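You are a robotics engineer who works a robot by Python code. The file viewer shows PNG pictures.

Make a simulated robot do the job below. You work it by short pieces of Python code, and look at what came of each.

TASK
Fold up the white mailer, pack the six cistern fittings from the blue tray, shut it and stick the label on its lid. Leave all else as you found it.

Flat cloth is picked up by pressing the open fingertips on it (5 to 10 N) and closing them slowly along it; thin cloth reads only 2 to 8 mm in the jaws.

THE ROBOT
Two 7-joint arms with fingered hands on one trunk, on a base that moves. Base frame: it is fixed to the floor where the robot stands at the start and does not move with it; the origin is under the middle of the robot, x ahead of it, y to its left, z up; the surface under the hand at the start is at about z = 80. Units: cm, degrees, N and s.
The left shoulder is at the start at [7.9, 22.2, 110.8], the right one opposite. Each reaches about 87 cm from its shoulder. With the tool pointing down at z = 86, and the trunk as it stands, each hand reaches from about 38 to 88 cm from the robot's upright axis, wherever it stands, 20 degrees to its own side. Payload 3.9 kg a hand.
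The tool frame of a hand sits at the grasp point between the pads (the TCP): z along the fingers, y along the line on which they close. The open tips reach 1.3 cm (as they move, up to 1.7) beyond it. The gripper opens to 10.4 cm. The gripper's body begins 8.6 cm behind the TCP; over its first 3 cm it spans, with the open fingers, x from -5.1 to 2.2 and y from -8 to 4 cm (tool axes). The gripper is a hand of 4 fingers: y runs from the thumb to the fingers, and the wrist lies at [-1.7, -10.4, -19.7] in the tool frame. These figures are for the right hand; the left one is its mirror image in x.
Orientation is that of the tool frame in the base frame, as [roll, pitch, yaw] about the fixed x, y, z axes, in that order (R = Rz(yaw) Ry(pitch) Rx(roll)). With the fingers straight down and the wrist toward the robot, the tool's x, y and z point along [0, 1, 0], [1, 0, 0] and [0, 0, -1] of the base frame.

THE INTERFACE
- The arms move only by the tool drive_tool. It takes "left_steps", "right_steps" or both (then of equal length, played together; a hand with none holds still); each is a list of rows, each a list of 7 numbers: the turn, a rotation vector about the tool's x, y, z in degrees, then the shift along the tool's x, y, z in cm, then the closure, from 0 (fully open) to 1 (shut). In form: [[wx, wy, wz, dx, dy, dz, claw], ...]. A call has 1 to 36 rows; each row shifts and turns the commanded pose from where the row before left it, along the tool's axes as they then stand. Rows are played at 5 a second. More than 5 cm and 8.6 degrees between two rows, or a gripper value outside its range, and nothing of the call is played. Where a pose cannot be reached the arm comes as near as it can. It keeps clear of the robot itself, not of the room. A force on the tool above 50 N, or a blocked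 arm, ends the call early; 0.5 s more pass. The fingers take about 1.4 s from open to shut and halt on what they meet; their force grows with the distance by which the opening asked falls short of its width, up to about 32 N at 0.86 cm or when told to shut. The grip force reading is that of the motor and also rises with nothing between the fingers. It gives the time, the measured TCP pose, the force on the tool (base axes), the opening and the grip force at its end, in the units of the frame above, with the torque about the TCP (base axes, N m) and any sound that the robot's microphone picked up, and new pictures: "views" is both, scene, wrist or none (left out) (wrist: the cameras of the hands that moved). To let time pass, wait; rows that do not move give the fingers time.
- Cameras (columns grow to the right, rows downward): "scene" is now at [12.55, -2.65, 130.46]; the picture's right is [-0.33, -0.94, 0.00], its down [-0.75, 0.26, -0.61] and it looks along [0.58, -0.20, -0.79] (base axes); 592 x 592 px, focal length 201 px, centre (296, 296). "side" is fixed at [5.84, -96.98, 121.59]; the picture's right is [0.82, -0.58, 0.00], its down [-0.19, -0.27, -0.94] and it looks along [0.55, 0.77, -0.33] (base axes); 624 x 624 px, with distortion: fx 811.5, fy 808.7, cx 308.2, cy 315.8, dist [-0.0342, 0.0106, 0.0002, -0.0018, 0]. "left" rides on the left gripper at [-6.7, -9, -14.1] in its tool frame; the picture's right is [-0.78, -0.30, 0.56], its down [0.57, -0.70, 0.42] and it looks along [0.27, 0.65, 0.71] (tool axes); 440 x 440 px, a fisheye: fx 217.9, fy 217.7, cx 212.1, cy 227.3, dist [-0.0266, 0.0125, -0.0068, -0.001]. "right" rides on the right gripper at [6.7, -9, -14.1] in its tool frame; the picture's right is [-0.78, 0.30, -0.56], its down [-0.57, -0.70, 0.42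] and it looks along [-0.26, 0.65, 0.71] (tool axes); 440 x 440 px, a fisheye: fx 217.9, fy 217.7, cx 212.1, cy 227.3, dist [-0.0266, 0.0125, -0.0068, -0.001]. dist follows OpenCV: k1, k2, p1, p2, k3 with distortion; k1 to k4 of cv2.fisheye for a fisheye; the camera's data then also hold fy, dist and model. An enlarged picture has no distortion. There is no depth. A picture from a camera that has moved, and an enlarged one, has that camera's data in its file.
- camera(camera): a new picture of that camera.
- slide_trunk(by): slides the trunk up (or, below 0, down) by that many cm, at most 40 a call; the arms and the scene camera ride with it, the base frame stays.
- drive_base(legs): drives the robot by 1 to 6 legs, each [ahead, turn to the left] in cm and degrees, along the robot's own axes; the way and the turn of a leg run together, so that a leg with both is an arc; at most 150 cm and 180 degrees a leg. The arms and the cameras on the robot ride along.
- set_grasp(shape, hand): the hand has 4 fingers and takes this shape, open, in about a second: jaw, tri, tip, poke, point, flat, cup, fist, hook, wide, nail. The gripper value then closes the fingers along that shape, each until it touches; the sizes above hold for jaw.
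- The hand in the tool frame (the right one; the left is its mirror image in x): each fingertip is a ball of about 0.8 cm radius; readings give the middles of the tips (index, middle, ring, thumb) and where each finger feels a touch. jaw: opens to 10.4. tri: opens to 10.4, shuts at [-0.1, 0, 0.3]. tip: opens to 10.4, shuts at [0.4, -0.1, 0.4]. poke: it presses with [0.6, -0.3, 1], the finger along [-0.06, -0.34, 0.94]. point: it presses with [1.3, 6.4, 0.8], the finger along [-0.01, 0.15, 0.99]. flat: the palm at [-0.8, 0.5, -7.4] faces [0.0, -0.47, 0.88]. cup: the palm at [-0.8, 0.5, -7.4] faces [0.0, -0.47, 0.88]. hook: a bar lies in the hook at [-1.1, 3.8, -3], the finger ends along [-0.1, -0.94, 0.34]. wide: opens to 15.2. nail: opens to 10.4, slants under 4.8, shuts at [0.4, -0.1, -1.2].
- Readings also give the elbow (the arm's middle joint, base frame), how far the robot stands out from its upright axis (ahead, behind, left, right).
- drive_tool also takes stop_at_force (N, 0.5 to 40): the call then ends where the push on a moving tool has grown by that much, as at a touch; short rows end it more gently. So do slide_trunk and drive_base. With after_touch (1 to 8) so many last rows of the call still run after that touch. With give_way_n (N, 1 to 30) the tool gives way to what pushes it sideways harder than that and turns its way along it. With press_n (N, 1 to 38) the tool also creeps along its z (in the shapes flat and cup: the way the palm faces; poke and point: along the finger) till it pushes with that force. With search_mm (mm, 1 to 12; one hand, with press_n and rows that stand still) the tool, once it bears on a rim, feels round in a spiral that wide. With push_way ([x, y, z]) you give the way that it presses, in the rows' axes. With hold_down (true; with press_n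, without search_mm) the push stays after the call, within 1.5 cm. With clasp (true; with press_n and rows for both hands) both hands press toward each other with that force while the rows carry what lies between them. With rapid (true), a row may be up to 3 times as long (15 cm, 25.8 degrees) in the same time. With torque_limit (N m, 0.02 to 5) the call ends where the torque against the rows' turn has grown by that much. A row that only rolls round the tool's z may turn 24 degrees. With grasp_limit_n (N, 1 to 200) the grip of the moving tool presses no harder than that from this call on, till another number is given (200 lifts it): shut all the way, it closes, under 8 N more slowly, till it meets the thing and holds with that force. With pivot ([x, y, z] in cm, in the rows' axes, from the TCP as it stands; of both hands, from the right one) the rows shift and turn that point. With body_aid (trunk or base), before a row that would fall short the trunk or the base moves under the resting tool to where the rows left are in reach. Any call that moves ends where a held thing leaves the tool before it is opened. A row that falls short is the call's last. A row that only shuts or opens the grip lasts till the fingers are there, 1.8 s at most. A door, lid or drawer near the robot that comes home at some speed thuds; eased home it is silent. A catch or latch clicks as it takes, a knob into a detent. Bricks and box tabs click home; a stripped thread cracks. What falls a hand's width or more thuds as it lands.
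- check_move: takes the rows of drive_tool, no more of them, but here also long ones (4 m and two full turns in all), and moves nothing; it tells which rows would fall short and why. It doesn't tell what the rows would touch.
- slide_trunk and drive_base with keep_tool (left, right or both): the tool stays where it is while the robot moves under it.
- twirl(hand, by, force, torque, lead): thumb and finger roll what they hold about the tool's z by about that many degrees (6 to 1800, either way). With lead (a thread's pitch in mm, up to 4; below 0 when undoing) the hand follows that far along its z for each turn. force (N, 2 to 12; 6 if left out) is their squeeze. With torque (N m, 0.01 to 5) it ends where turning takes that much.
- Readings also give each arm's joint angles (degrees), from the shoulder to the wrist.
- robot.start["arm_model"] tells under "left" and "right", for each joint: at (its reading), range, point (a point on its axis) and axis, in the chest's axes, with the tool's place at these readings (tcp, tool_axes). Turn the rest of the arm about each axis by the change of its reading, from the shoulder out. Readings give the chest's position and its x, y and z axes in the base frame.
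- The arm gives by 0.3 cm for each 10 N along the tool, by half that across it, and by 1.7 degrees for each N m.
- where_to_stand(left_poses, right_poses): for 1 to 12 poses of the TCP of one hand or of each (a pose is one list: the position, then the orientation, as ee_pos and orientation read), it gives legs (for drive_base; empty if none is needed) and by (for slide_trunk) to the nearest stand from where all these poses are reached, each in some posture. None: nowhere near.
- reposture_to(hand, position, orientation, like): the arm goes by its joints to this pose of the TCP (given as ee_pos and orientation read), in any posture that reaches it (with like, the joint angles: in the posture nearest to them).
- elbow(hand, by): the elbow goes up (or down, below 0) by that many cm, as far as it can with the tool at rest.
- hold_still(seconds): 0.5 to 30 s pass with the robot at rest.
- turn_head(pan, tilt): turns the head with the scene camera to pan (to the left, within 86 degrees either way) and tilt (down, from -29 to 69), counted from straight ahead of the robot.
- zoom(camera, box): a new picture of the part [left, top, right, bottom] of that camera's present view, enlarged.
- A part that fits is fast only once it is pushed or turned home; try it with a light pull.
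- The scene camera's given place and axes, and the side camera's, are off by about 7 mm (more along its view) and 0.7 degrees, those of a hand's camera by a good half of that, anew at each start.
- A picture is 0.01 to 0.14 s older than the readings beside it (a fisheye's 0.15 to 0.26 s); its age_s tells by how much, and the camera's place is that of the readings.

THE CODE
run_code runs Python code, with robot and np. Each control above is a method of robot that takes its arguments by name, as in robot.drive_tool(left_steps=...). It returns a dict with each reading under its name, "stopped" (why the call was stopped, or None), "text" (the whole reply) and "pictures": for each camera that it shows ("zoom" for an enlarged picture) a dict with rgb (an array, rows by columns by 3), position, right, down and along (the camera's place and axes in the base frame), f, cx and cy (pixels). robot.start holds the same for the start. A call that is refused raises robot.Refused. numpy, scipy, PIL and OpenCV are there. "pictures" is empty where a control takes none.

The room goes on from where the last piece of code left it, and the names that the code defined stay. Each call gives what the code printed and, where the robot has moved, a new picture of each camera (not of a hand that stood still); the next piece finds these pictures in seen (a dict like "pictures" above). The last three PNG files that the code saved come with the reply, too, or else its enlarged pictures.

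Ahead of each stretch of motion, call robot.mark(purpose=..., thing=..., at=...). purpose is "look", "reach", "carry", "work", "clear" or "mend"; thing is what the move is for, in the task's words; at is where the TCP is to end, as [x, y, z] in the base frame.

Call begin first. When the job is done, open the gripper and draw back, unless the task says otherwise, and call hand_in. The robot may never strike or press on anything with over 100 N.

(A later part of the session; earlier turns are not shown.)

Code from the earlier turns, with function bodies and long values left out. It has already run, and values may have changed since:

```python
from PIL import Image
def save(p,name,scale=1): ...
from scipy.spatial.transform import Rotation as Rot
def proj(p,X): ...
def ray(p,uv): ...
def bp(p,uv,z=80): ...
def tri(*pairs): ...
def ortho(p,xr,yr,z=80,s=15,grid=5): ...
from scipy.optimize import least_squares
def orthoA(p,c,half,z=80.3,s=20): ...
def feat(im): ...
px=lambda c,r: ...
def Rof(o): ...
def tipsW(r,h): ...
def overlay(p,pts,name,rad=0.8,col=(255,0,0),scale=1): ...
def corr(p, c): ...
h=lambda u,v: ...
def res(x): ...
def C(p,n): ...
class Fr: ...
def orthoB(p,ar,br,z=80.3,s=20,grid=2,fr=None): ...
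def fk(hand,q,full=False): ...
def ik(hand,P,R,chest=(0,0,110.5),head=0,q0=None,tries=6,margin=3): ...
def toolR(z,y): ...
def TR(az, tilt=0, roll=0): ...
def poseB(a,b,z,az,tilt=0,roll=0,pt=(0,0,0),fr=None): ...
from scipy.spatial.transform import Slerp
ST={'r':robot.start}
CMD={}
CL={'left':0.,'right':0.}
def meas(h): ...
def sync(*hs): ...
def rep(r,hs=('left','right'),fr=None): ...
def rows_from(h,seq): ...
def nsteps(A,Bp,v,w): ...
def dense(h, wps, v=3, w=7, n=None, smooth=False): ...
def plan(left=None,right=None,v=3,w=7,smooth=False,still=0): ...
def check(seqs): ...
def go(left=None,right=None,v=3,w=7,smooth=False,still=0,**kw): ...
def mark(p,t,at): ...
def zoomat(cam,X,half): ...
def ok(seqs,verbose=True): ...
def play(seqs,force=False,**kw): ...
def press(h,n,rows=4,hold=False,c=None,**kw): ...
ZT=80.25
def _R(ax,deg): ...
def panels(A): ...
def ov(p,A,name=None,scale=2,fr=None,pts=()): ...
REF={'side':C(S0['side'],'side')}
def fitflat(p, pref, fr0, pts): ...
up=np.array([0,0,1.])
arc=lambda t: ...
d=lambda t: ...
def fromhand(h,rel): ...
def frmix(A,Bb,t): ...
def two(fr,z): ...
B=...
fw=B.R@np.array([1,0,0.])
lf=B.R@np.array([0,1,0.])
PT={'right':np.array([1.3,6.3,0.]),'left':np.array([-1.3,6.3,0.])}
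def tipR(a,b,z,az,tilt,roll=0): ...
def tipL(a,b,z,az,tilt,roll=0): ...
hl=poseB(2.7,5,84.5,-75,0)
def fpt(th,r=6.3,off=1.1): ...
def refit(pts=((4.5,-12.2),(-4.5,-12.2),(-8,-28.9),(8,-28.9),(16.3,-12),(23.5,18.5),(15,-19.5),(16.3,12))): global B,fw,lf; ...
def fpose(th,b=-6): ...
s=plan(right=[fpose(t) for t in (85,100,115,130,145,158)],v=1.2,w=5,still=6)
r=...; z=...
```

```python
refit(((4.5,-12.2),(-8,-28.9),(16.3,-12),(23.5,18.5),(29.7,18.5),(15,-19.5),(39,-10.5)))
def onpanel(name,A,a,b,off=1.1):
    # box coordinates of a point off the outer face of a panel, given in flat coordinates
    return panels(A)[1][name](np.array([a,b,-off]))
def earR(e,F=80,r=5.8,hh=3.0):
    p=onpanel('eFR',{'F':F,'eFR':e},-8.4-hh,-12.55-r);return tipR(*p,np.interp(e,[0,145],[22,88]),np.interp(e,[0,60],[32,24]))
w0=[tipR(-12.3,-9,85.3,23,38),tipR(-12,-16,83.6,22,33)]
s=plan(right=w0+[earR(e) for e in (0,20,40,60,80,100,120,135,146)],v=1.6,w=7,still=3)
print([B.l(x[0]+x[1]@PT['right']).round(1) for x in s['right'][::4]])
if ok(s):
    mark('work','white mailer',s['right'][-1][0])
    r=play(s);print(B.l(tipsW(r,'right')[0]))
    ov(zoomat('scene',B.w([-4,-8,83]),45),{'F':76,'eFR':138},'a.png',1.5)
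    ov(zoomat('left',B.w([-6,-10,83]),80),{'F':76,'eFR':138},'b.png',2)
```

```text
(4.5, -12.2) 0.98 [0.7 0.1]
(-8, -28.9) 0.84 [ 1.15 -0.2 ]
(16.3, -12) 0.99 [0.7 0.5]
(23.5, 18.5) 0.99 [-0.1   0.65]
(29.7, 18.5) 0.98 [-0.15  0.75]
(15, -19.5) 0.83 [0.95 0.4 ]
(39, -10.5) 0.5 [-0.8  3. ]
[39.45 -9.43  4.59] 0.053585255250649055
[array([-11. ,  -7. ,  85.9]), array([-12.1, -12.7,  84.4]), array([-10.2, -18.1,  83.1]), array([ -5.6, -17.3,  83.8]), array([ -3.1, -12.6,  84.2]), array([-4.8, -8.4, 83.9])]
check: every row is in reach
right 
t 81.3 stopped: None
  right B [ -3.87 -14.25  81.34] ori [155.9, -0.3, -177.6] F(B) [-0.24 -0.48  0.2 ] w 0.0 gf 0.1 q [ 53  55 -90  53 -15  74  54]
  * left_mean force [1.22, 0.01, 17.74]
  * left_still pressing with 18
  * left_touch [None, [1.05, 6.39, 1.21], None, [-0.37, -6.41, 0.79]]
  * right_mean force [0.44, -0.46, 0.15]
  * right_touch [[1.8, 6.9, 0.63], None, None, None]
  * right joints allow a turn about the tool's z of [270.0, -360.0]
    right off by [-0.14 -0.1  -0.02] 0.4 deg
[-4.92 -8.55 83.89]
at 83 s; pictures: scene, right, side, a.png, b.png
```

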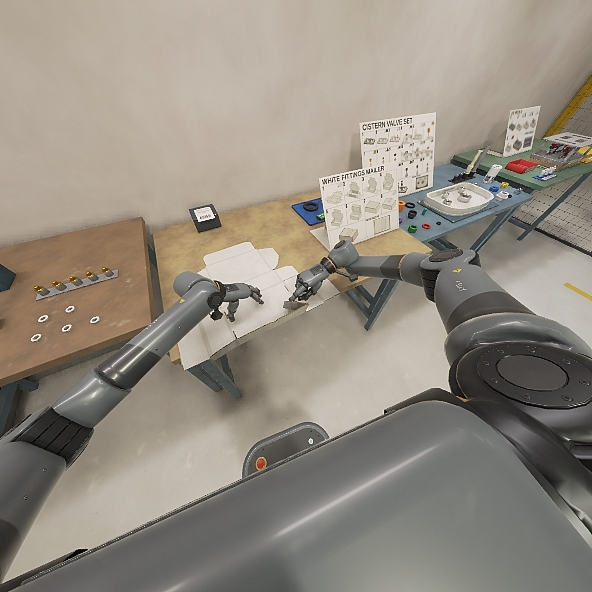

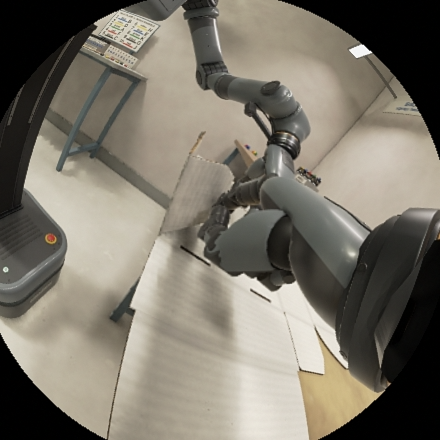

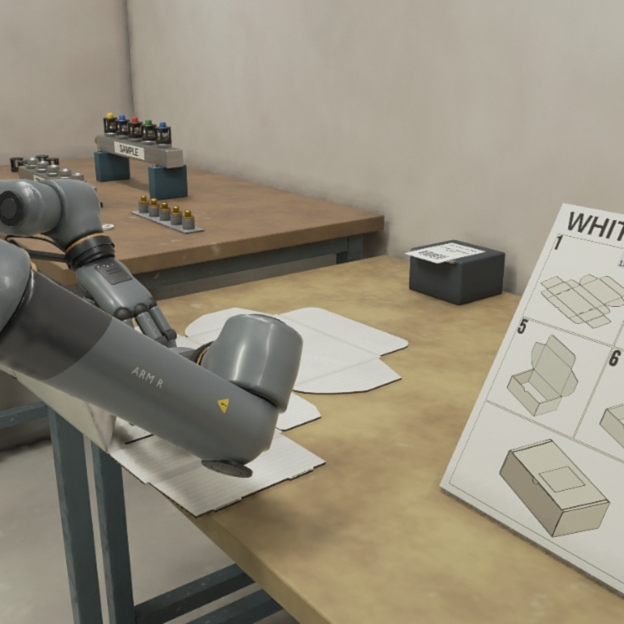

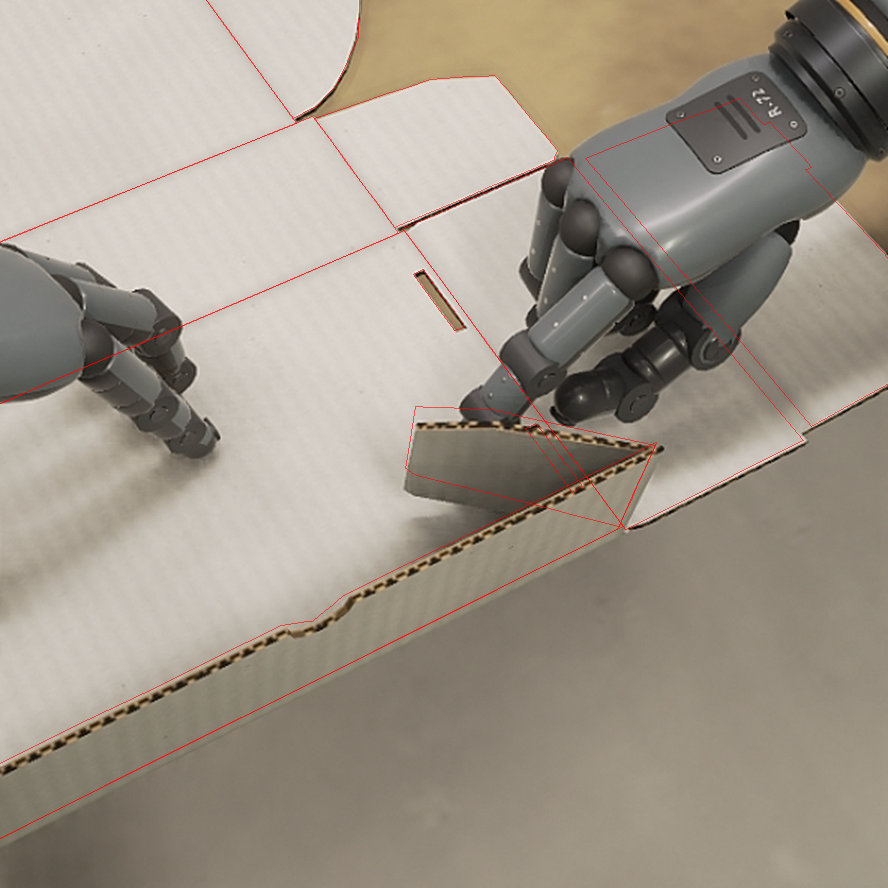

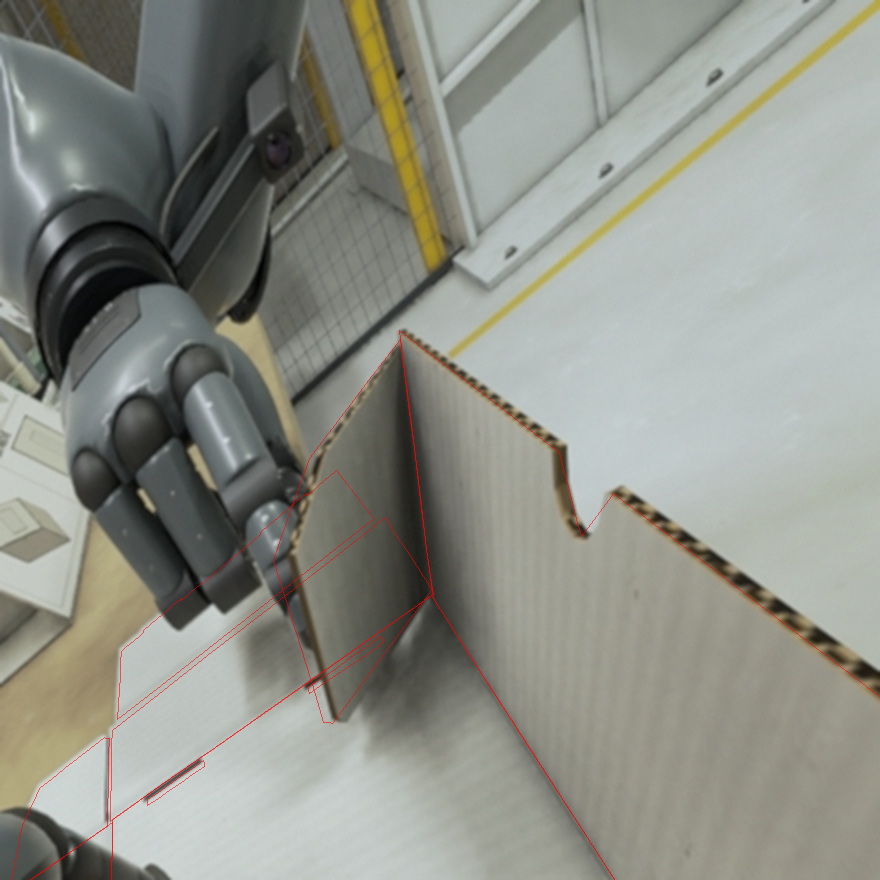

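```python
mark('work','white mailer',earR(156)[0])
def earR(e,F=77,r=5.8,hh=3.0):
    p=onpanel('eFR',{'F':F,'eFR':e},-8.4-hh,-12.55-r);return tipR(*p,np.interp(e,[0,145],[22,88]),np.interp(e,[0,60],[32,24]))
r=go(right=[earR(153)],v=0.5,still=1)
back=[earR(135),earR(115),tipR(-2,-14,85,76,24),tipR(1,-17.5,87,68,25)]
mark('clear','white mailer',back[-1][0])
r=go(right=back,v=2,w=7,smooth=True)
ov(zoomat('scene',B.w([-4,-8,83]),45),{'F':79,'eFR':90},'a.png',1.5)
ov(zoomat('left',B.w([-6,-10,83]),80),{'F':79,'eFR':90},'b.png',2)
def wingpt(K,lid,w,a=24.5,b=-16.5,off=1.1): return onpanel('wR',{'K':K,'lid':lid,'wR':w},a,b,off)
tests=[('right','under',tipR(23,-16,81.3,55,33)),('right','A30',tipR(*wingpt(30,10,15),65,50)),('right','A60',tipR(*wingpt(60,20,20),80,50)),('right','A100',tipR(*wingpt(100,25,20),85,40)),
('right','B140',tipR(*onpanel('lid',{'K':140,'lid':12},18,-10),80,20)),('right','earK0',tipR(*onpanel('eKR',{'K':75,'eKR':0},11.5,-18.4),100,22)),
('right','padR0',poseB(-7,-28,79,55,55,0,(-1,1,0))),('right','pinch',poseB(0,-12.5,84,90,0)),('left','rock',poseB(-4,7,81.3,-35,18)),('left','flap',poseB(2,24,81.3,-90,0)),('left','flap0',poseB(2,24,81.3,-20,0)),('left','padL0',poseB(-7,28,79,-55,55,0,(1,1,0)))]
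for (x,y,head,zc_) in [(-14.8,2.5,-6.3,120.6),(-6,1.2,-10,120.6),(-3,1,-10,120.6)]:
    print('---',x,y,head)
    for hd,n,(P,R) in tests:
        e,q,pts=ik(hd,P,R,(x,y,zc_),head,tries=3);print(hd,n,round(e,1),q.round(0),'elb',pts[3].round(0),'wr',pts[5].round(0))
```

```text
t 84.3 stopped: None
  right B [ -4.47 -13.79  81.56] ori [155.9, -0.2, -177.6] F(B) [ 0.51  0.06 -0.7 ] w 9.59 gf 0.1 q [ 53  56 -90  57 -15  72  55]
  * left_still pressing with 18
  * left_touch [None, [1.13, 6.3, 1.27], None, [-0.32, -6.51, 0.79]]
  * right_touch [[1.82, 6.71, 0.62], None, None, None]
  * right joints allow a turn about the tool's z of [270.0, -360.0]
    right off by [-0.01 -0.11  0.14] 0.3 deg
t 86.6 stopped: None
  right B [ -0.05 -23.4   84.4 ] ori [154.8, 0.0, 162.4] F(B) [ 0.42  0.27 -0.2 ] w 0.04 gf 0.1 q [ 50  60 -85  48  -7  70  59]
  * left_still pressing with 18
  * left_touch [None, [1.16, 6.3, 1.16], None, [-0.41, -6.47, 0.83]]
  * right joints allow a turn about the tool's z of [260.0, -30.0]
    right off by [-0.12 -0.12  0.06] 0.3 deg
--- -14.8 2.5 -6.3
right under 8.8 [ 55.  23.   2.  21.  90. -64. -98.] elb [ 16. -30. 109.] wr [ 45. -42.  93.]
right A30 10.7 [  56.   24.   18.   21.   89.  -80. -102.] elb [ 16. -31. 110.] wr [ 45. -44.  95.]
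right A60 8.5 [  58.   27.   17.   21.   89. -100.  -99.] elb [ 16. -32. 111.] wr [ 45. -47.  99.]
right A100 1.6 [  57.   31.    9.   21.   89. -111. -103.] elb [ 15. -34. 112.] wr [ 44. -51.  99.]
right B140 0.0 [  37.   16.   14.   64.   67. -105.  -85.] elb [ 10. -29. 101.] wr [ 42. -42. 100.]
right earK0 11.4 [  61.   28.  -21.   21.   91.  -96. -115.] elb [ 17. -31. 112.] wr [ 48. -44. 100.]
right padR0 0.0 [  30.   25.   52.   34.   78. -110. -109.] elb [  5. -35. 100.] wr [ 24. -58.  81.]
right pinch 0.0 [  33.   22.  -10.   78.   65. -101.  -77.] elb [  8. -31. 100.] wr [ 43. -32. 104.]
left rock 0.0 [ -7.   6. -38. 111. -13. -48.  17.] elb [-7. 25. 92.] wr [22.  7. 97.]
left flap 0.0 [ 15.  22.  -9.  99.  58. -90. -57.] elb [ 6. 33. 95.] wr [ 40.  25. 101.]
left flap0 0.0 [ -1.  12. -18. 113.   4. -72.  13.] elb [-2. 29. 92.] wr [ 30.  19. 101.]
left padL0 0.0 [-19.  53. -37.  98.  13.  42.  15.] elb [ -9.  46. 102.] wr [16. 36. 81.]
--- -6 1.2 -10
right under 3.4 [  53.   20.    3.   21.   90.  -70. -100.] elb [ 22. -32. 108.] wr [ 50. -45.  91.]
right A30 5.4 [  54.   21.   18.   21.   89.  -87. -103.] elb [ 22. -33. 108.] wr [ 50. -47.  92.]
right A60 3.0 [  57.   24.   17.   21.   89. -107. -101.] elb [ 23. -34. 110.] wr [ 51. -50.  97.]
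right A100 0.0 [  32.   27.   10.   64.  100. -112.  -84.] elb [ 13. -37. 101.] wr [ 45. -51.  99.]
right B140 0.0 [  20.   16.    7.   89.   74. -106.  -76.] elb [  9. -31.  96.] wr [ 42. -42. 100.]
right earK0 5.9 [  60.   25.  -21.   21.   90. -102. -116.] elb [ 24. -33. 111.] wr [ 54. -46.  98.]
right padR0 0.0 [  12.   14.   44.   65.   91. -112.  -97.] elb [  4. -32.  94.] wr [ 24. -58.  81.]
right pinch 0.0 [  20.   21.  -12.  100.   65. -104.  -70.] elb [  9. -33.  96.] wr [ 43. -32. 104.]
left rock 0.0 [-25.  12. -43. 123. -25. -44.  23.] elb [-6. 27. 94.] wr [22.  7. 97.]
left flap 0.0 [ -5.  30.  -6. 121.  61. -86. -52.] elb [ 7. 36. 95.] wr [ 40.  25. 101.]
left flap0 0.0 [-21.  16. -19. 131.  -0. -70.  15.] elb [-2. 30. 93.] wr [ 30.  19. 101.]
left padL0 0.0 [ -35.  -16.   32.  114.  100.  -87. -100.] elb [-10.  17.  96.] wr [16. 36. 81.]
--- -3 1 -10
right under 1.4 [  52.   20.    4.   21.   89.  -74. -102.] elb [ 25. -33. 107.] wr [ 52. -46.  89.]
right A30 3.4 [  53.   21.   19.   21.   89.  -91. -104.] elb [ 25. -34. 108.] wr [ 53. -48.  91.]
right A60 1.0 [  56.   25.   18.   21.   88. -110. -101.] elb [ 25. -35. 110.] wr [ 53. -50.  96.]
right A100 0.0 [  25.   27.   11.   74.  103. -112.  -80.] elb [ 13. -37.  99.] wr [ 45. -51.  99.]
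right B140 0.0 [  14.   20.    4.   97.   80. -102.  -73.] elb [  8. -34.  95.] wr [ 42. -42. 100.]
right earK0 3.8 [  59.   25.  -20.   21.   90. -104. -117.] elb [ 26. -33. 111.] wr [ 56. -47.  97.]
right padR0 0.0 [   6.   13.   42.   71.   96. -112.  -95.] elb [  4. -31.  93.] wr [ 24. -58.  81.]
right pinch 0.0 [  15.   24.  -12.  107.   66. -104.  -68.] elb [  9. -34.  96.] wr [ 43. -32. 104.]
left rock 0.0 [-30.  14. -46. 126. -30. -42.  25.] elb [-5. 28. 95.] wr [22.  7. 97.]
left flap 0.0 [-11.  32.  -7. 127.  61. -84. -51.] elb [ 8. 37. 96.] wr [ 40.  25. 101.]
left flap0 0.0 [-27.  17. -21. 135.  -2. -68.  16.] elb [-2. 31. 95.] wr [ 30.  19. 101.]
left padL0 0.0 [-44.  52. -29. 106.   7.  50.   9.] elb [ -5.  44. 107.] wr [16. 36. 81.]
at 88 s; pictures: scene, right, side, a.png, b.png
```

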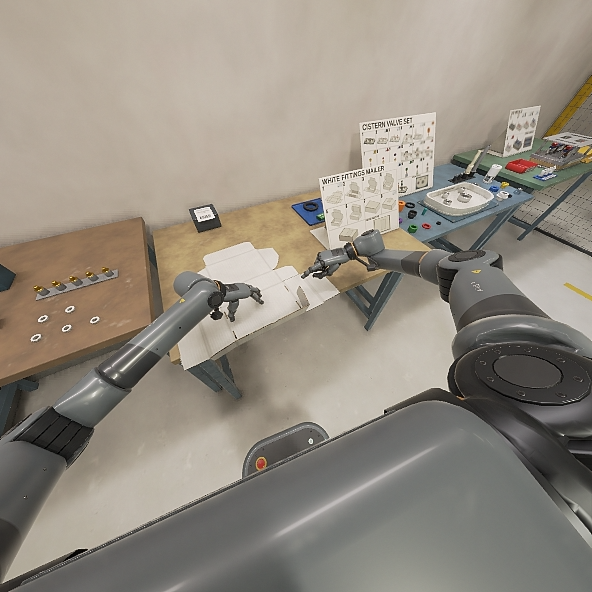

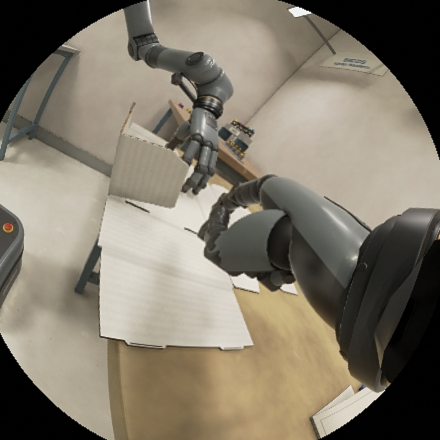

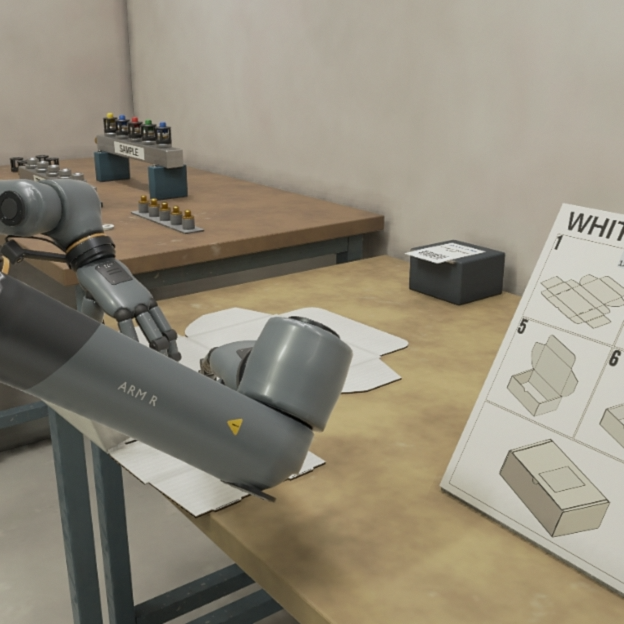

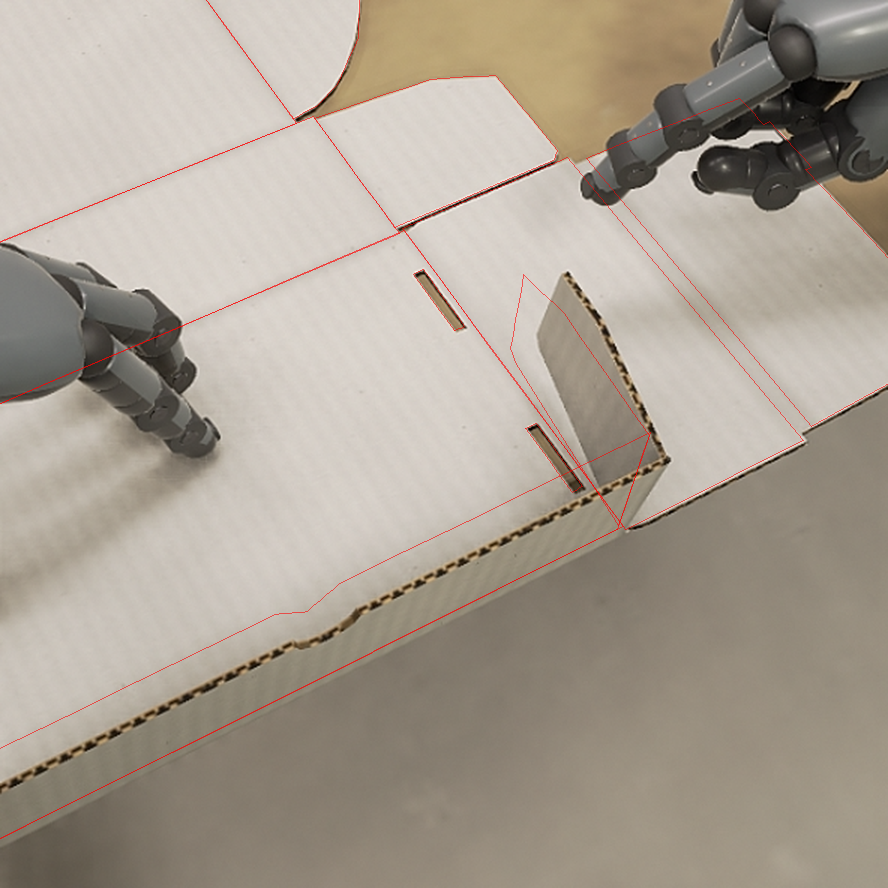

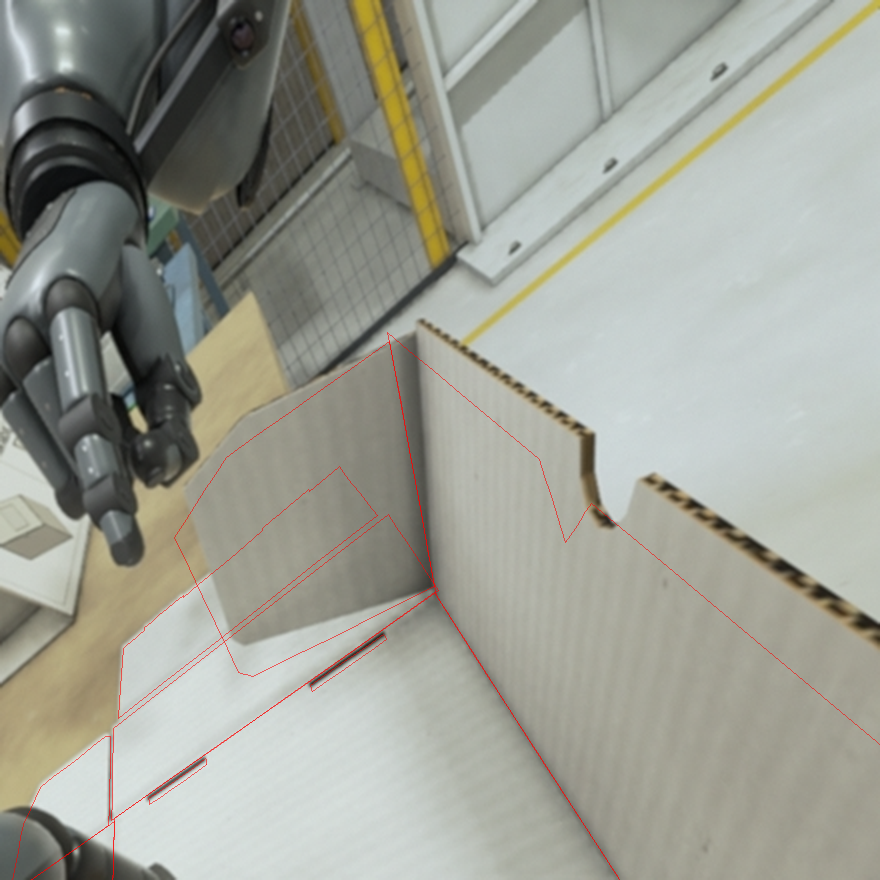

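```python
def fitang(obs,A,free,fr=None,movefr=False):
    # obs: (picture, panel, vertex index, uv, scale)
    fr=fr or B
    def f(x):
        AA={**A,**dict(zip(free,x))};P=panels(AA)[0];g=Fr(*x[-3:]) if movefr else fr
        return np.concatenate([(proj(p,g.w(P[n][i]))[0]-((np.array(uv)+.5)/s-.5))*np.linalg.norm(g.w(P[n][i])-p['position'])/p['f'] for p,n,i,uv,s in obs])
    x0=[A.get(k,0) for k in free]+([*fr.o[:2],fr.yaw] if movefr else [])
    s=least_squares(f,x0);print(dict(zip(free,s.x.round(1))),s.x[len(free):],'res',np.abs(s.fun).max().round(2));return s.x
za=zoomat('left',B.w([-6,-10,83]),80)
fitang([(za,'F',1,(420,321),2),(za,'F',2,(586,432),2),(za,'eFR',3,(186,484),2),(za,'eFR',1,(243,645),2)],{'F':70,'eFR':82},['F','eFR'])
robot.hold_still(seconds=6)
zb=zoomat('left',B.w([-6,-10,83]),80)
im=np.dstack([za['rgb'][...,0],zb['rgb'][...,1],zb['rgb'][...,2]]);Image.fromarray(im).resize((880,880)).save('a.png')
```

```text
{'F': np.float64(73.3), 'eFR': np.float64(81.3)} [] res 0.5
at 97 s; pictures: scene, side, a.png
```

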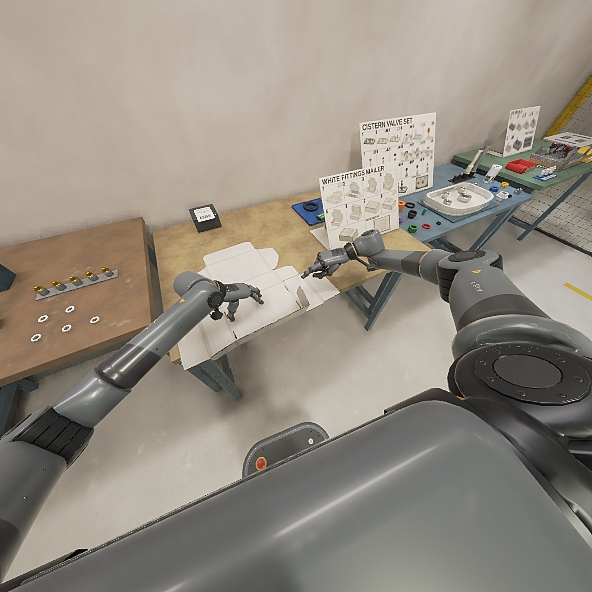

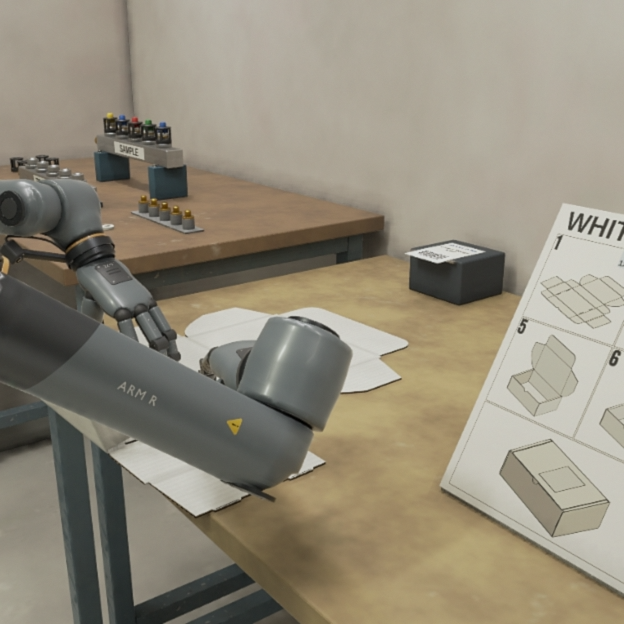

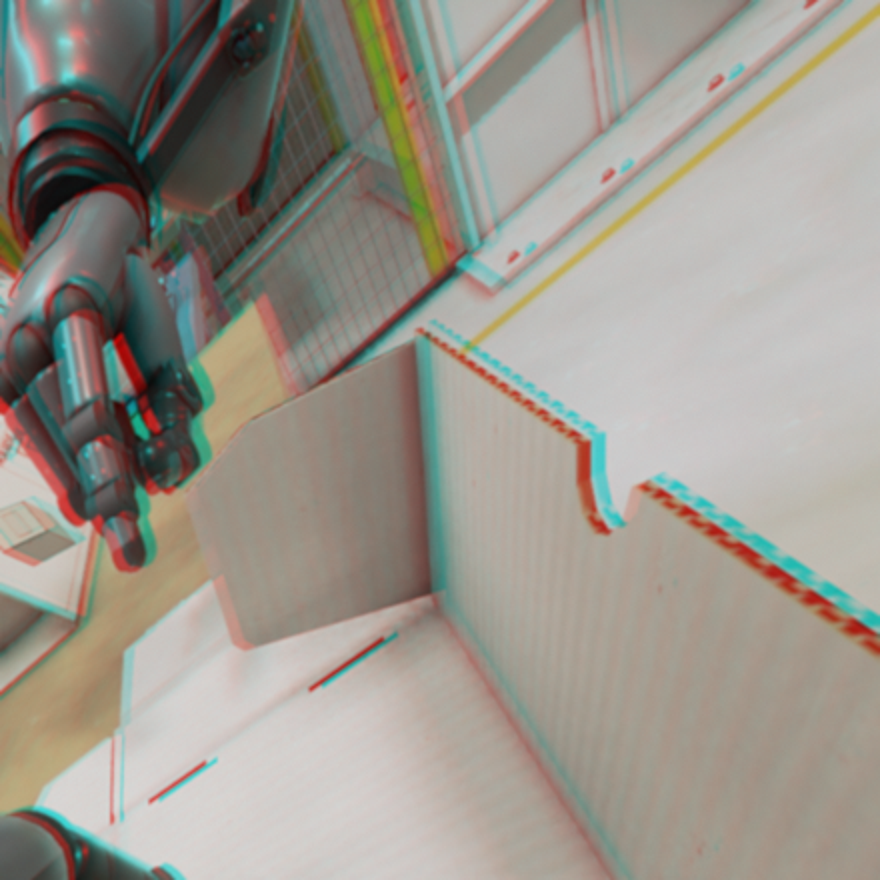

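```python
def arm_caps(hand,q,chest=None,head=None):
    r=ST['r'];chest=np.array(r['chest position'] if chest is None else chest);head=r['robot x, y, heading'][2] if head is None else head
    P,R,pts,ax=fk(hand,q,True);Rc=Rot.from_euler('z',head,degrees=True).as_matrix()
    w=pts[5];fe=pts[4]+ax[4]*((w-pts[4])@ax[4]);f0=pts[4]+ax[4]*((pts[3]-pts[4])@ax[4])
    sx=1 if hand=='right' else -1
    T=lambda v:P+R@np.array([v[0]*sx,v[1],v[2]])
    u=(w-fe)/np.linalg.norm(w-fe)
    caps=[('upper',pts[1],pts[3],5.5),('fore',f0,fe,4.6),('wrist',fe,w+u*0.8,5.0),('flange',w,T((-1.7,-4.6,-12)),4.4),('cam',T((6.7,-9,-14.1)),T((6.7,-9.8,-15)),2.4)]
    return [(n,Rc@a+chest,Rc@b+chest,rad) for n,a,b,rad in caps]
def boxd(X,lo,hi): return np.linalg.norm(np.maximum(np.maximum(np.array(lo)-X,X-np.array(hi)),0),axis=1)
def obst(X):
    cu=np.array([14.77,0,26.4]);L=np.linalg.norm(cu);cu/=L;cn=np.array([-cu[2],0,cu[0]]);d=X-np.array([55.75,-48,80.1])
    Y=np.stack([d@cu,d[:,1],d@cn],1)
    return {'table':boxd(X,(34.2,-92,60),(112,22.5,80)),'brown':boxd(X,(43.3,23,60),(112,150,85.8)),'card':boxd(Y,(0,-44,-1.5),(L,0,0)),'disp':boxd(X,(94.3,-8.5,80),(110,3.6,87.5)),'wall':111-X[:,0]}
def simpath(hand,seq,q0=None):
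    r=ST['r'];q=np.array(r[hand+'_joint angles'] if q0 is None else q0,float);out=[]
    for P,R,*_ in seq:
        e,q,_=ik(hand,P,R,r['chest position'],r['robot x, y, heading'][2],q0=q,tries=1,margin=0.5);out.append((e,q))
    return out
def clear(hand,seq,step=2,q0=None):
    idx=sorted(set(list(range(0,len(seq),step))+[len(seq)-1]));sp=simpath(hand,[seq[i] for i in idx],q0);best={}
    for i,(e,q) in zip(idx,sp):
        for n,a,b,rad in arm_caps(hand,q):
            for k,v in obst(np.linspace(a,b,8)).items():
                m=v.min()-rad
                if k not in best or m<best[k][0]: best[k]=(round(float(m),1),n,i)
    print(hand,'clearance',{k:v for k,v in best.items() if v[0]<8},'max ik err',round(max(e for e,q in sp),1),'end q',sp[-1][1].round(0));return best
s=plan(right=[tipR(-1,-21,82.5,52,21),tipR(-1,-21,81.1,50,20)],v=2,w=7);clear('right',s['right'])
mark('reach','white mailer',s['right'][-1][0])
play(s)
press('left',8,3,hold=True)
P,R=CMD['right'];piv=B.w([3,4,0]);seq=[]
for t in [0,0,0,0,-1,-2.2,-3.6,-5,-6,-6.5,-6.5]:
    Q=_R((0,0,1),t);seq.append((piv+Q@(P-piv),Q@R,0))
mark('work','white mailer',seq[-1][0])
r=play({'right':seq},press_n=8,push_way=list(map(float,R.T@-up)))
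Q=_R((0,0,1),-5);o=piv+Q@(B.o-piv);B=Fr(o[0],o[1],B.yaw-5)
refit(((16.3,-12),(23.5,18.5),(29.7,18.5),(29.7,-18.5),(39,-10.5),(39,10.5),(23.5,-18.5)))
ov(zoomat('scene',B.w([6,0,82]),75),{'F':72,'eFR':81},'a.png',2)
```

```text
right clearance {'table': (4.2, 'flange', 3)} max ik err 0.0 end q [ 38.  70. -80.  67.  -3.  46.  59.]
t 98.9 stopped: None
  right B [ -4.   -26.66  78.97] ori [160.0, -0.1, 144.3] F(B) [ 0.1  -0.01  0.  ] w 0.04 gf 0.1 q [ 39  70 -81  67  -1  46  58]
  * left_still pressing with 18
  * left_touch [None, [1.1, 6.26, 1.16], None, [-0.44, -6.39, 0.77]]
  * right joints allow a turn about the tool's z of [220.0, -360.0]
    right off by [-0.19 -0.29  0.02] 0.3 deg
t 99.8 stopped: None
  left B [ 2.28  4.98 81.37] ori [178.2, 0.1, 17.1] F(B) [ 0.59 -1.35  9.2 ] w 9.37 gf 0.1 q [ 37  31 -50  94  58 -56 -16]
  * left_mean force [1.4, -1.56, 11.95]
  * left_still pressing with 8
  * left_touch [None, [1.29, 6.18, 1.31], None, [-0.28, -6.02, 0.87]]
  * right_mean force [0.01, -0.12, 0.04]
  * left joints allow a turn about the tool's z of [80.0, -120.0]
t 102.8 stopped: None
  right B [ -6.84 -25.55  78.53] ori [159.3, -0.4, 137.6] F(B) [ 5.08 -0.41  8.5 ] w 0.04 gf 0.1 q [ 29  76 -74  81   4  35  54]
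  * left_still pressing with 8
  * left_touch [None, [1.2, 6.13, 1.31], None, [-0.43, -6.19, 0.95]]
  * right_touch [[1.28, 6.24, 0.37], None, None, [1.82, 0.49, -1.75]]
  * right joints allow a turn about the tool's z of [270.0, -360.0]
    right off by [ 0.37 -0.15 -0.42] 0.9 deg
(16.3, -12) 0.99 [0.95 1.15]
(23.5, 18.5) 0.99 [-1.    1.65]
(29.7, 18.5) 0.98 [-1.15  1.9 ]
(29.7, -18.5) 0.39 [2.85 3.  ]
(39, -10.5) 0.39 [ 1.3 -3. ]
(39, 10.5) 1.0 [-0.65  2.55]
(23.5, -18.5) 0.44 [ 2. -3.]
[39.26 -9.11  3.3 ] 0.09192796147029014
at 104 s; pictures: scene, right, side, a.png
```

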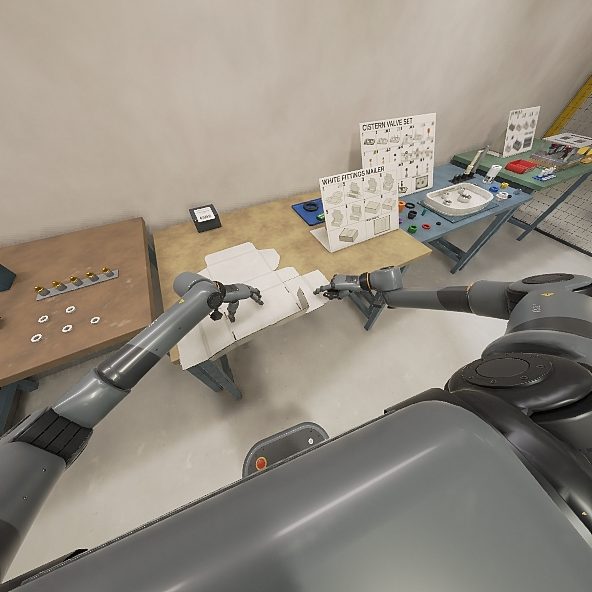

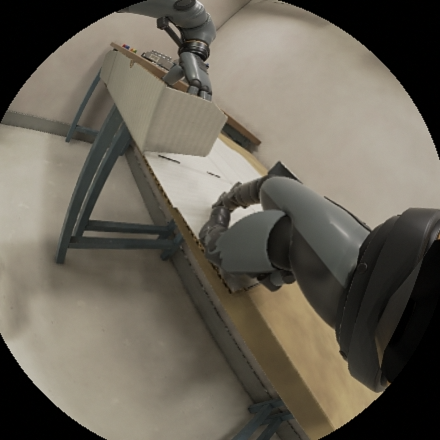

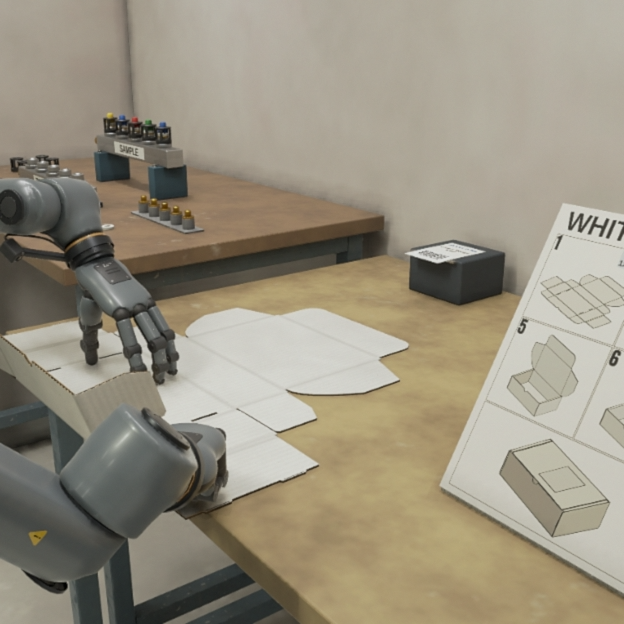

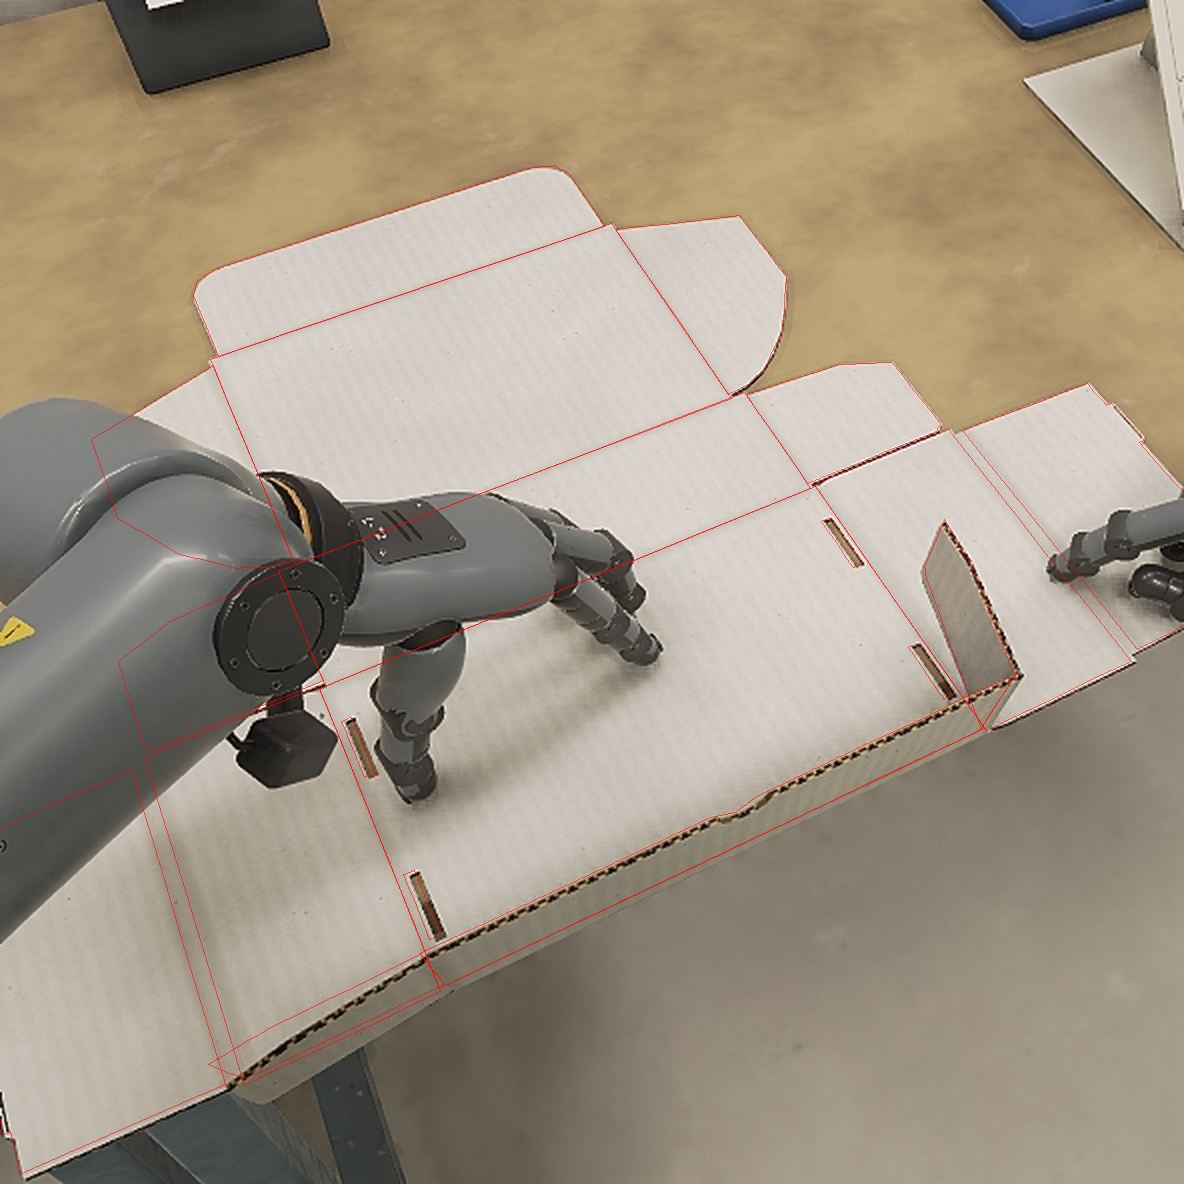

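```python
PLc,RLc=CMD['left'];P,R=CMD['right']
print(B.l(tipsW(r,'right')[0]))
tip=P+R@PT['right'];R2=TR(B.yaw+46,16)
sl=[(PLc+up*z,RLc,0) for z in (0.6,1.6,2.8,3.8,4.4,4.6,4.6,4.6)]
sr=[]
for d_,k in zip((0,0,0.2,0.6,1.0,1.4,1.6,1.6),(0.3,0.7,1,1,1,1,1,1)):
    Rk=Slerp([0,1],Rot.from_matrix([R,R2]))(k).as_matrix();sr.append((tip-fw*d_-Rk@PT['right'],Rk,0))
mark('work','white mailer',sr[-1][0])
r=play({'left':sl,'right':sr});sync('left')
rep(robot.set_grasp(shape='point',hand='left'),())
B=Fr(B.o[0]-1.0,B.o[1],B.yaw-0.5)
refit(((16.3,-12),(23.5,18.5),(29.7,18.5),(39,10.5),(15,-19.5),(4.5,-12.2)))
def edge_a(b):
    # table edge in box coordinates
    p0=B.l([33.85,22,0]);p1=B.l([36.2,-68,0]);return p0[0]+(p1[0]-p0[0])*(b-p0[1])/(p1[1]-p0[1])
print([round(edge_a(b),2) for b in (-29,-13,0,13,29)])
ov(zoomat('scene',B.w([6,0,82]),75),{'F':72,'eFR':81},'a.png',2)
```

```text
[ -2.68 -20.93  80.89]
t 106.1 stopped: None
  left B [ 2.27  4.88 85.47] ori [179.2, 0.6, 17.0] F(B) [ 1.05 -0.86  0.4 ] w 10.36 gf 0.1 q [ 39  32 -48  98  59 -61 -12]
  right B [ -7.67 -26.08  78.96] ori [163.5, 0.1, 139.3] F(B) [ 4.    1.57 11.1 ] w 9.59 gf 0.0 q [ 31  80 -77  85   0  33  58]
  * right_touch [[1.15, 5.98, 0.51], None, None, None]
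  * left joints allow a turn about the tool's z of [100.0, -130.0]
  * right joints allow a turn about the tool's z of [200.0, -280.0]
    left off by [-0.07  0.18 -0.5 ] 1.1 deg
    right off by [-0.02  0.17 -0.07] 0.5 deg
t 107.7 stopped: None
  * right_touch [[1.17, 6.09, 0.49], None, None, None]
(16.3, -12) 0.99 [-0.3  -0.85]
(23.5, 18.5) 0.99 [ 0.2 -1. ]
(29.7, 18.5) 0.98 [ 0.4  -1.05]
(39, 10.5) 0.99 [ 0.1  -1.25]
(15, -19.5) 0.83 [-0.35 -0.65]
(4.5, -12.2) 0.57 [ 0.7  -0.55]
[38.23 -9.64  1.73] 0.1180240348520698
[np.float64(-3.67), np.float64(-3.6), np.float64(-3.55), np.float64(-3.5), np.float64(-3.43)]
at 108 s; pictures: scene, right, left, side, a.png
```

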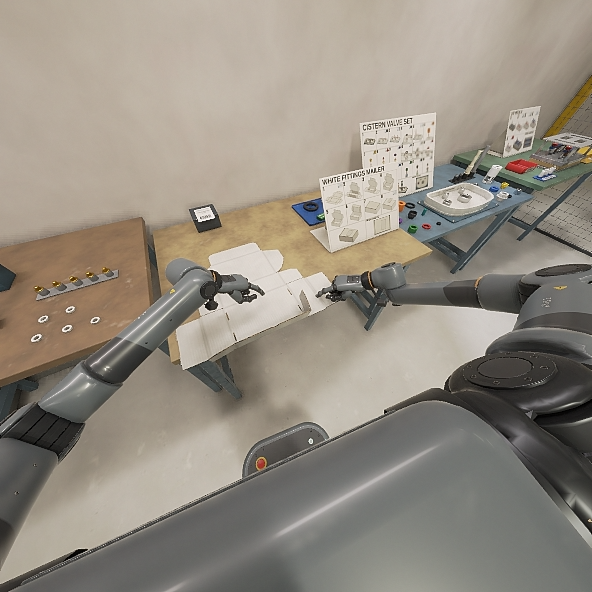

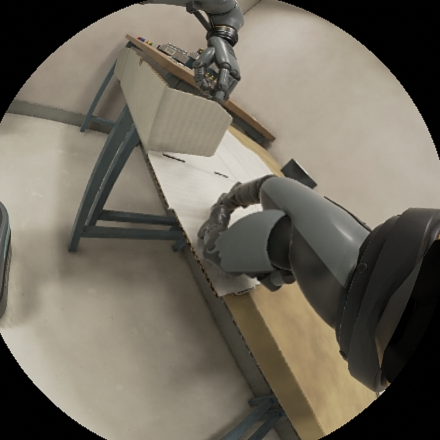

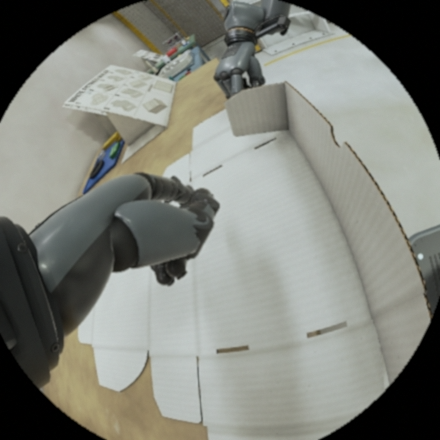

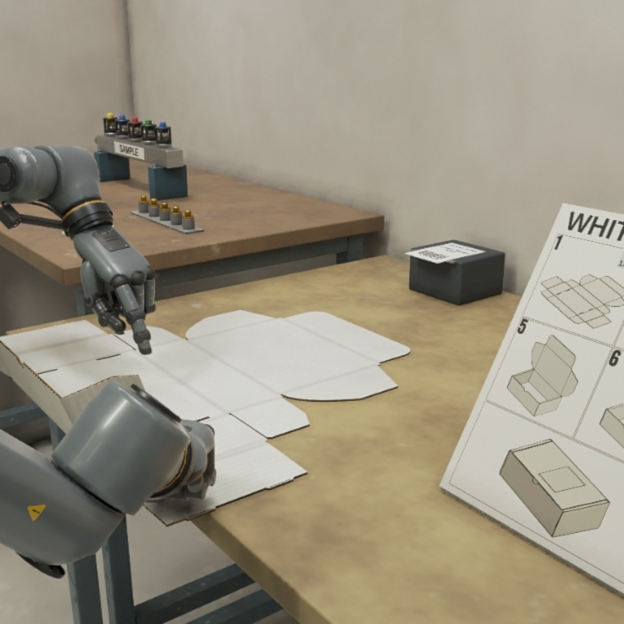

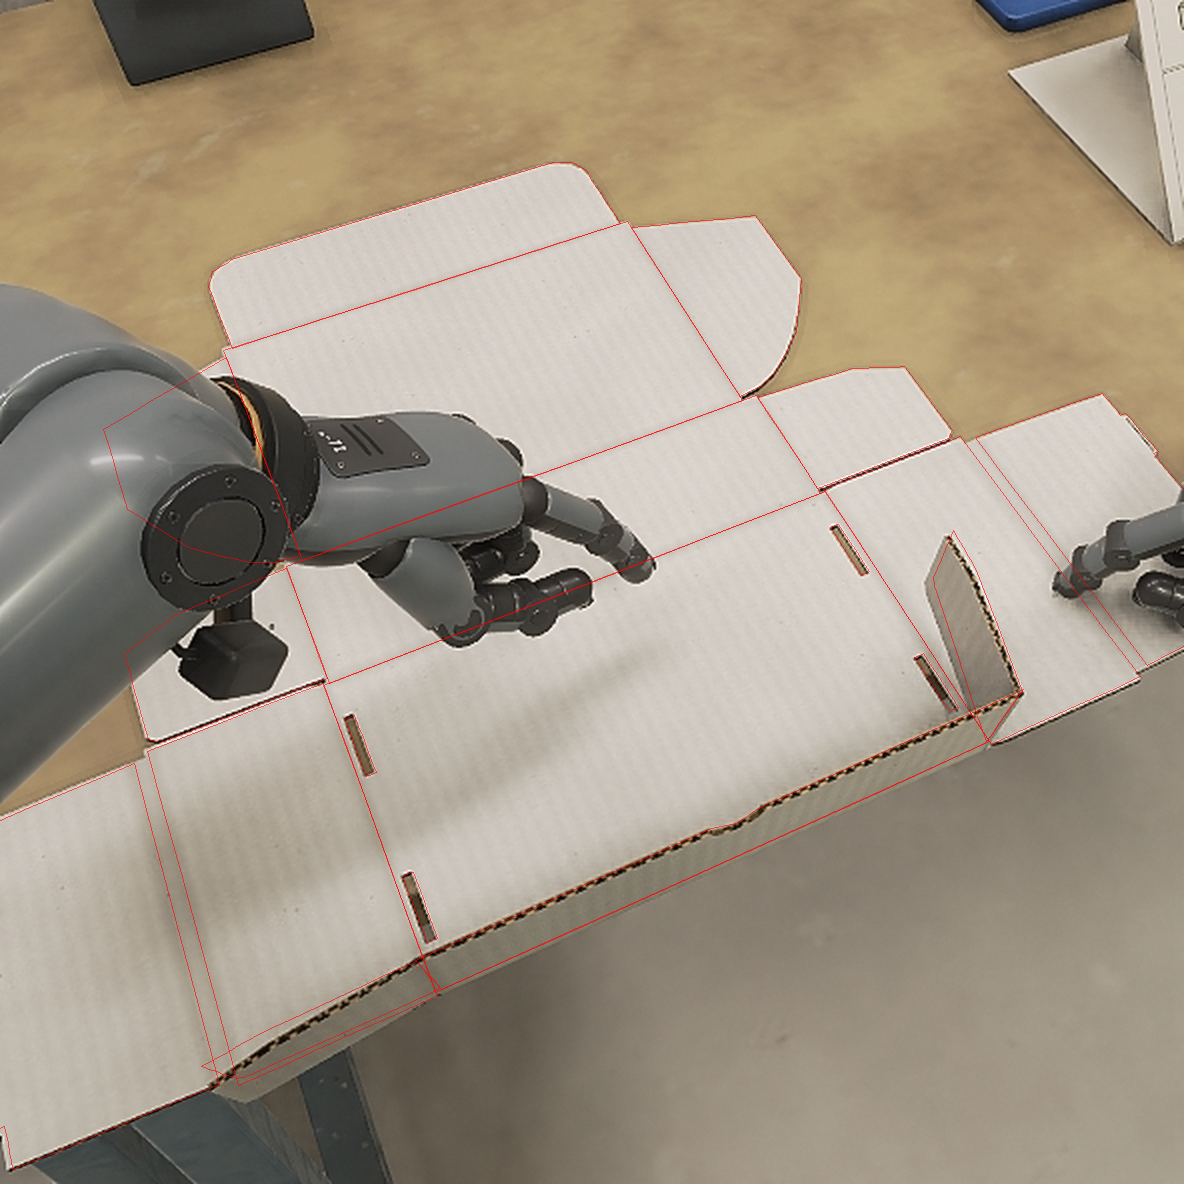

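```python
TH=np.array([0,-6,0.1])
hr=poseB(-6.7,-8.3,89.5,45,2,pt=TH)
hl=tipL(20.5,21.5,86.5,-50,32)
s=plan(left=[tipL(9,9,87.5,-62,14),hl],right=[tipR(-3.5,-21,84,46,14),tipR(-2.5,-15,91,46,8),hr],v=2.8,w=7,smooth=True)
clear('left',s['left']);clear('right',s['right'])
if ok(s):
    mark('reach','white mailer',hr[0]-up*8)
    r=play(s);sync()
    rep(robot.set_grasp(shape='jaw',hand='right'),());CL['right']=0
    go(right=[poseB(-6.7,-8.3,81.55,45,2,pt=TH)],v=2)
    print(B.l(tipsW(ST['r'],'right')))
    ov(zoomat('scene',B.w([6,0,82]),75),{'F':72,'eFR':81},'a.png',2)
```

```text
left clearance {'table': (7.1, 'flange', 10), 'brown': (0.7, 'flange', 10)} max ik err 0.0 end q [ 21.  38. -17.  80.  91. -36. -55.]
right clearance {} max ik err 0.0 end q [  91.   70. -117.  104.  -60.   14.  152.]
check: every row is in reach
left 
t 111.2 stopped: None
  left B [18.16 26.54 83.13] ori [148.4, 0.1, 41.8] F(B) [-0.18 -2.5   0.7 ] w 0.0 gf 0.2 q [ 22  40 -20  80  94 -35 -55]
  right B [-2.95 -3.96 88.96] ori [178.6, 0.3, 137.1] F(B) [ 0.01  0.2  -0.2 ] w 0.0 gf 0.1 q [  90   70 -116  104  -64   14  155]
  * left_touch [None, None, [3.38, -1.61, -6.62], None]
  * left joints allow a turn about the tool's z of [70.0, -10.0]
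  * right joints allow a turn about the tool's z of [0.0, -360.0]
    left off by [ 0.1   0.11 -0.03] 0.4 deg
    right off by [-0.49  0.1  -0.85] 0.8 deg
t 112.1 stopped: None
  * left_touch [None, None, [3.35, -1.64, -6.7], None]
t 114.4 stopped: None
  right B [-2.51 -4.   82.07] ori [178.2, 0.1, 136.5] F(B) [ 0.38 -0.61 -0.4 ] w 9.62 gf 0.0 q [  79   63 -114   96  -63    9  149]
  * left_touch [None, None, [3.35, -1.36, -6.44], None]
  * right joints allow a turn about the tool's z of [0.0, -360.0]
    right off by [-0.05  0.06  0.21] 0.3 deg
[[ 0.88  1.   81.88]
 [ 2.48 -0.67 81.87]
 [ 4.14 -2.35 82.21]
 [-6.77 -8.18 81.76]]
at 115 s; pictures: scene, right, left, side, a.png
```

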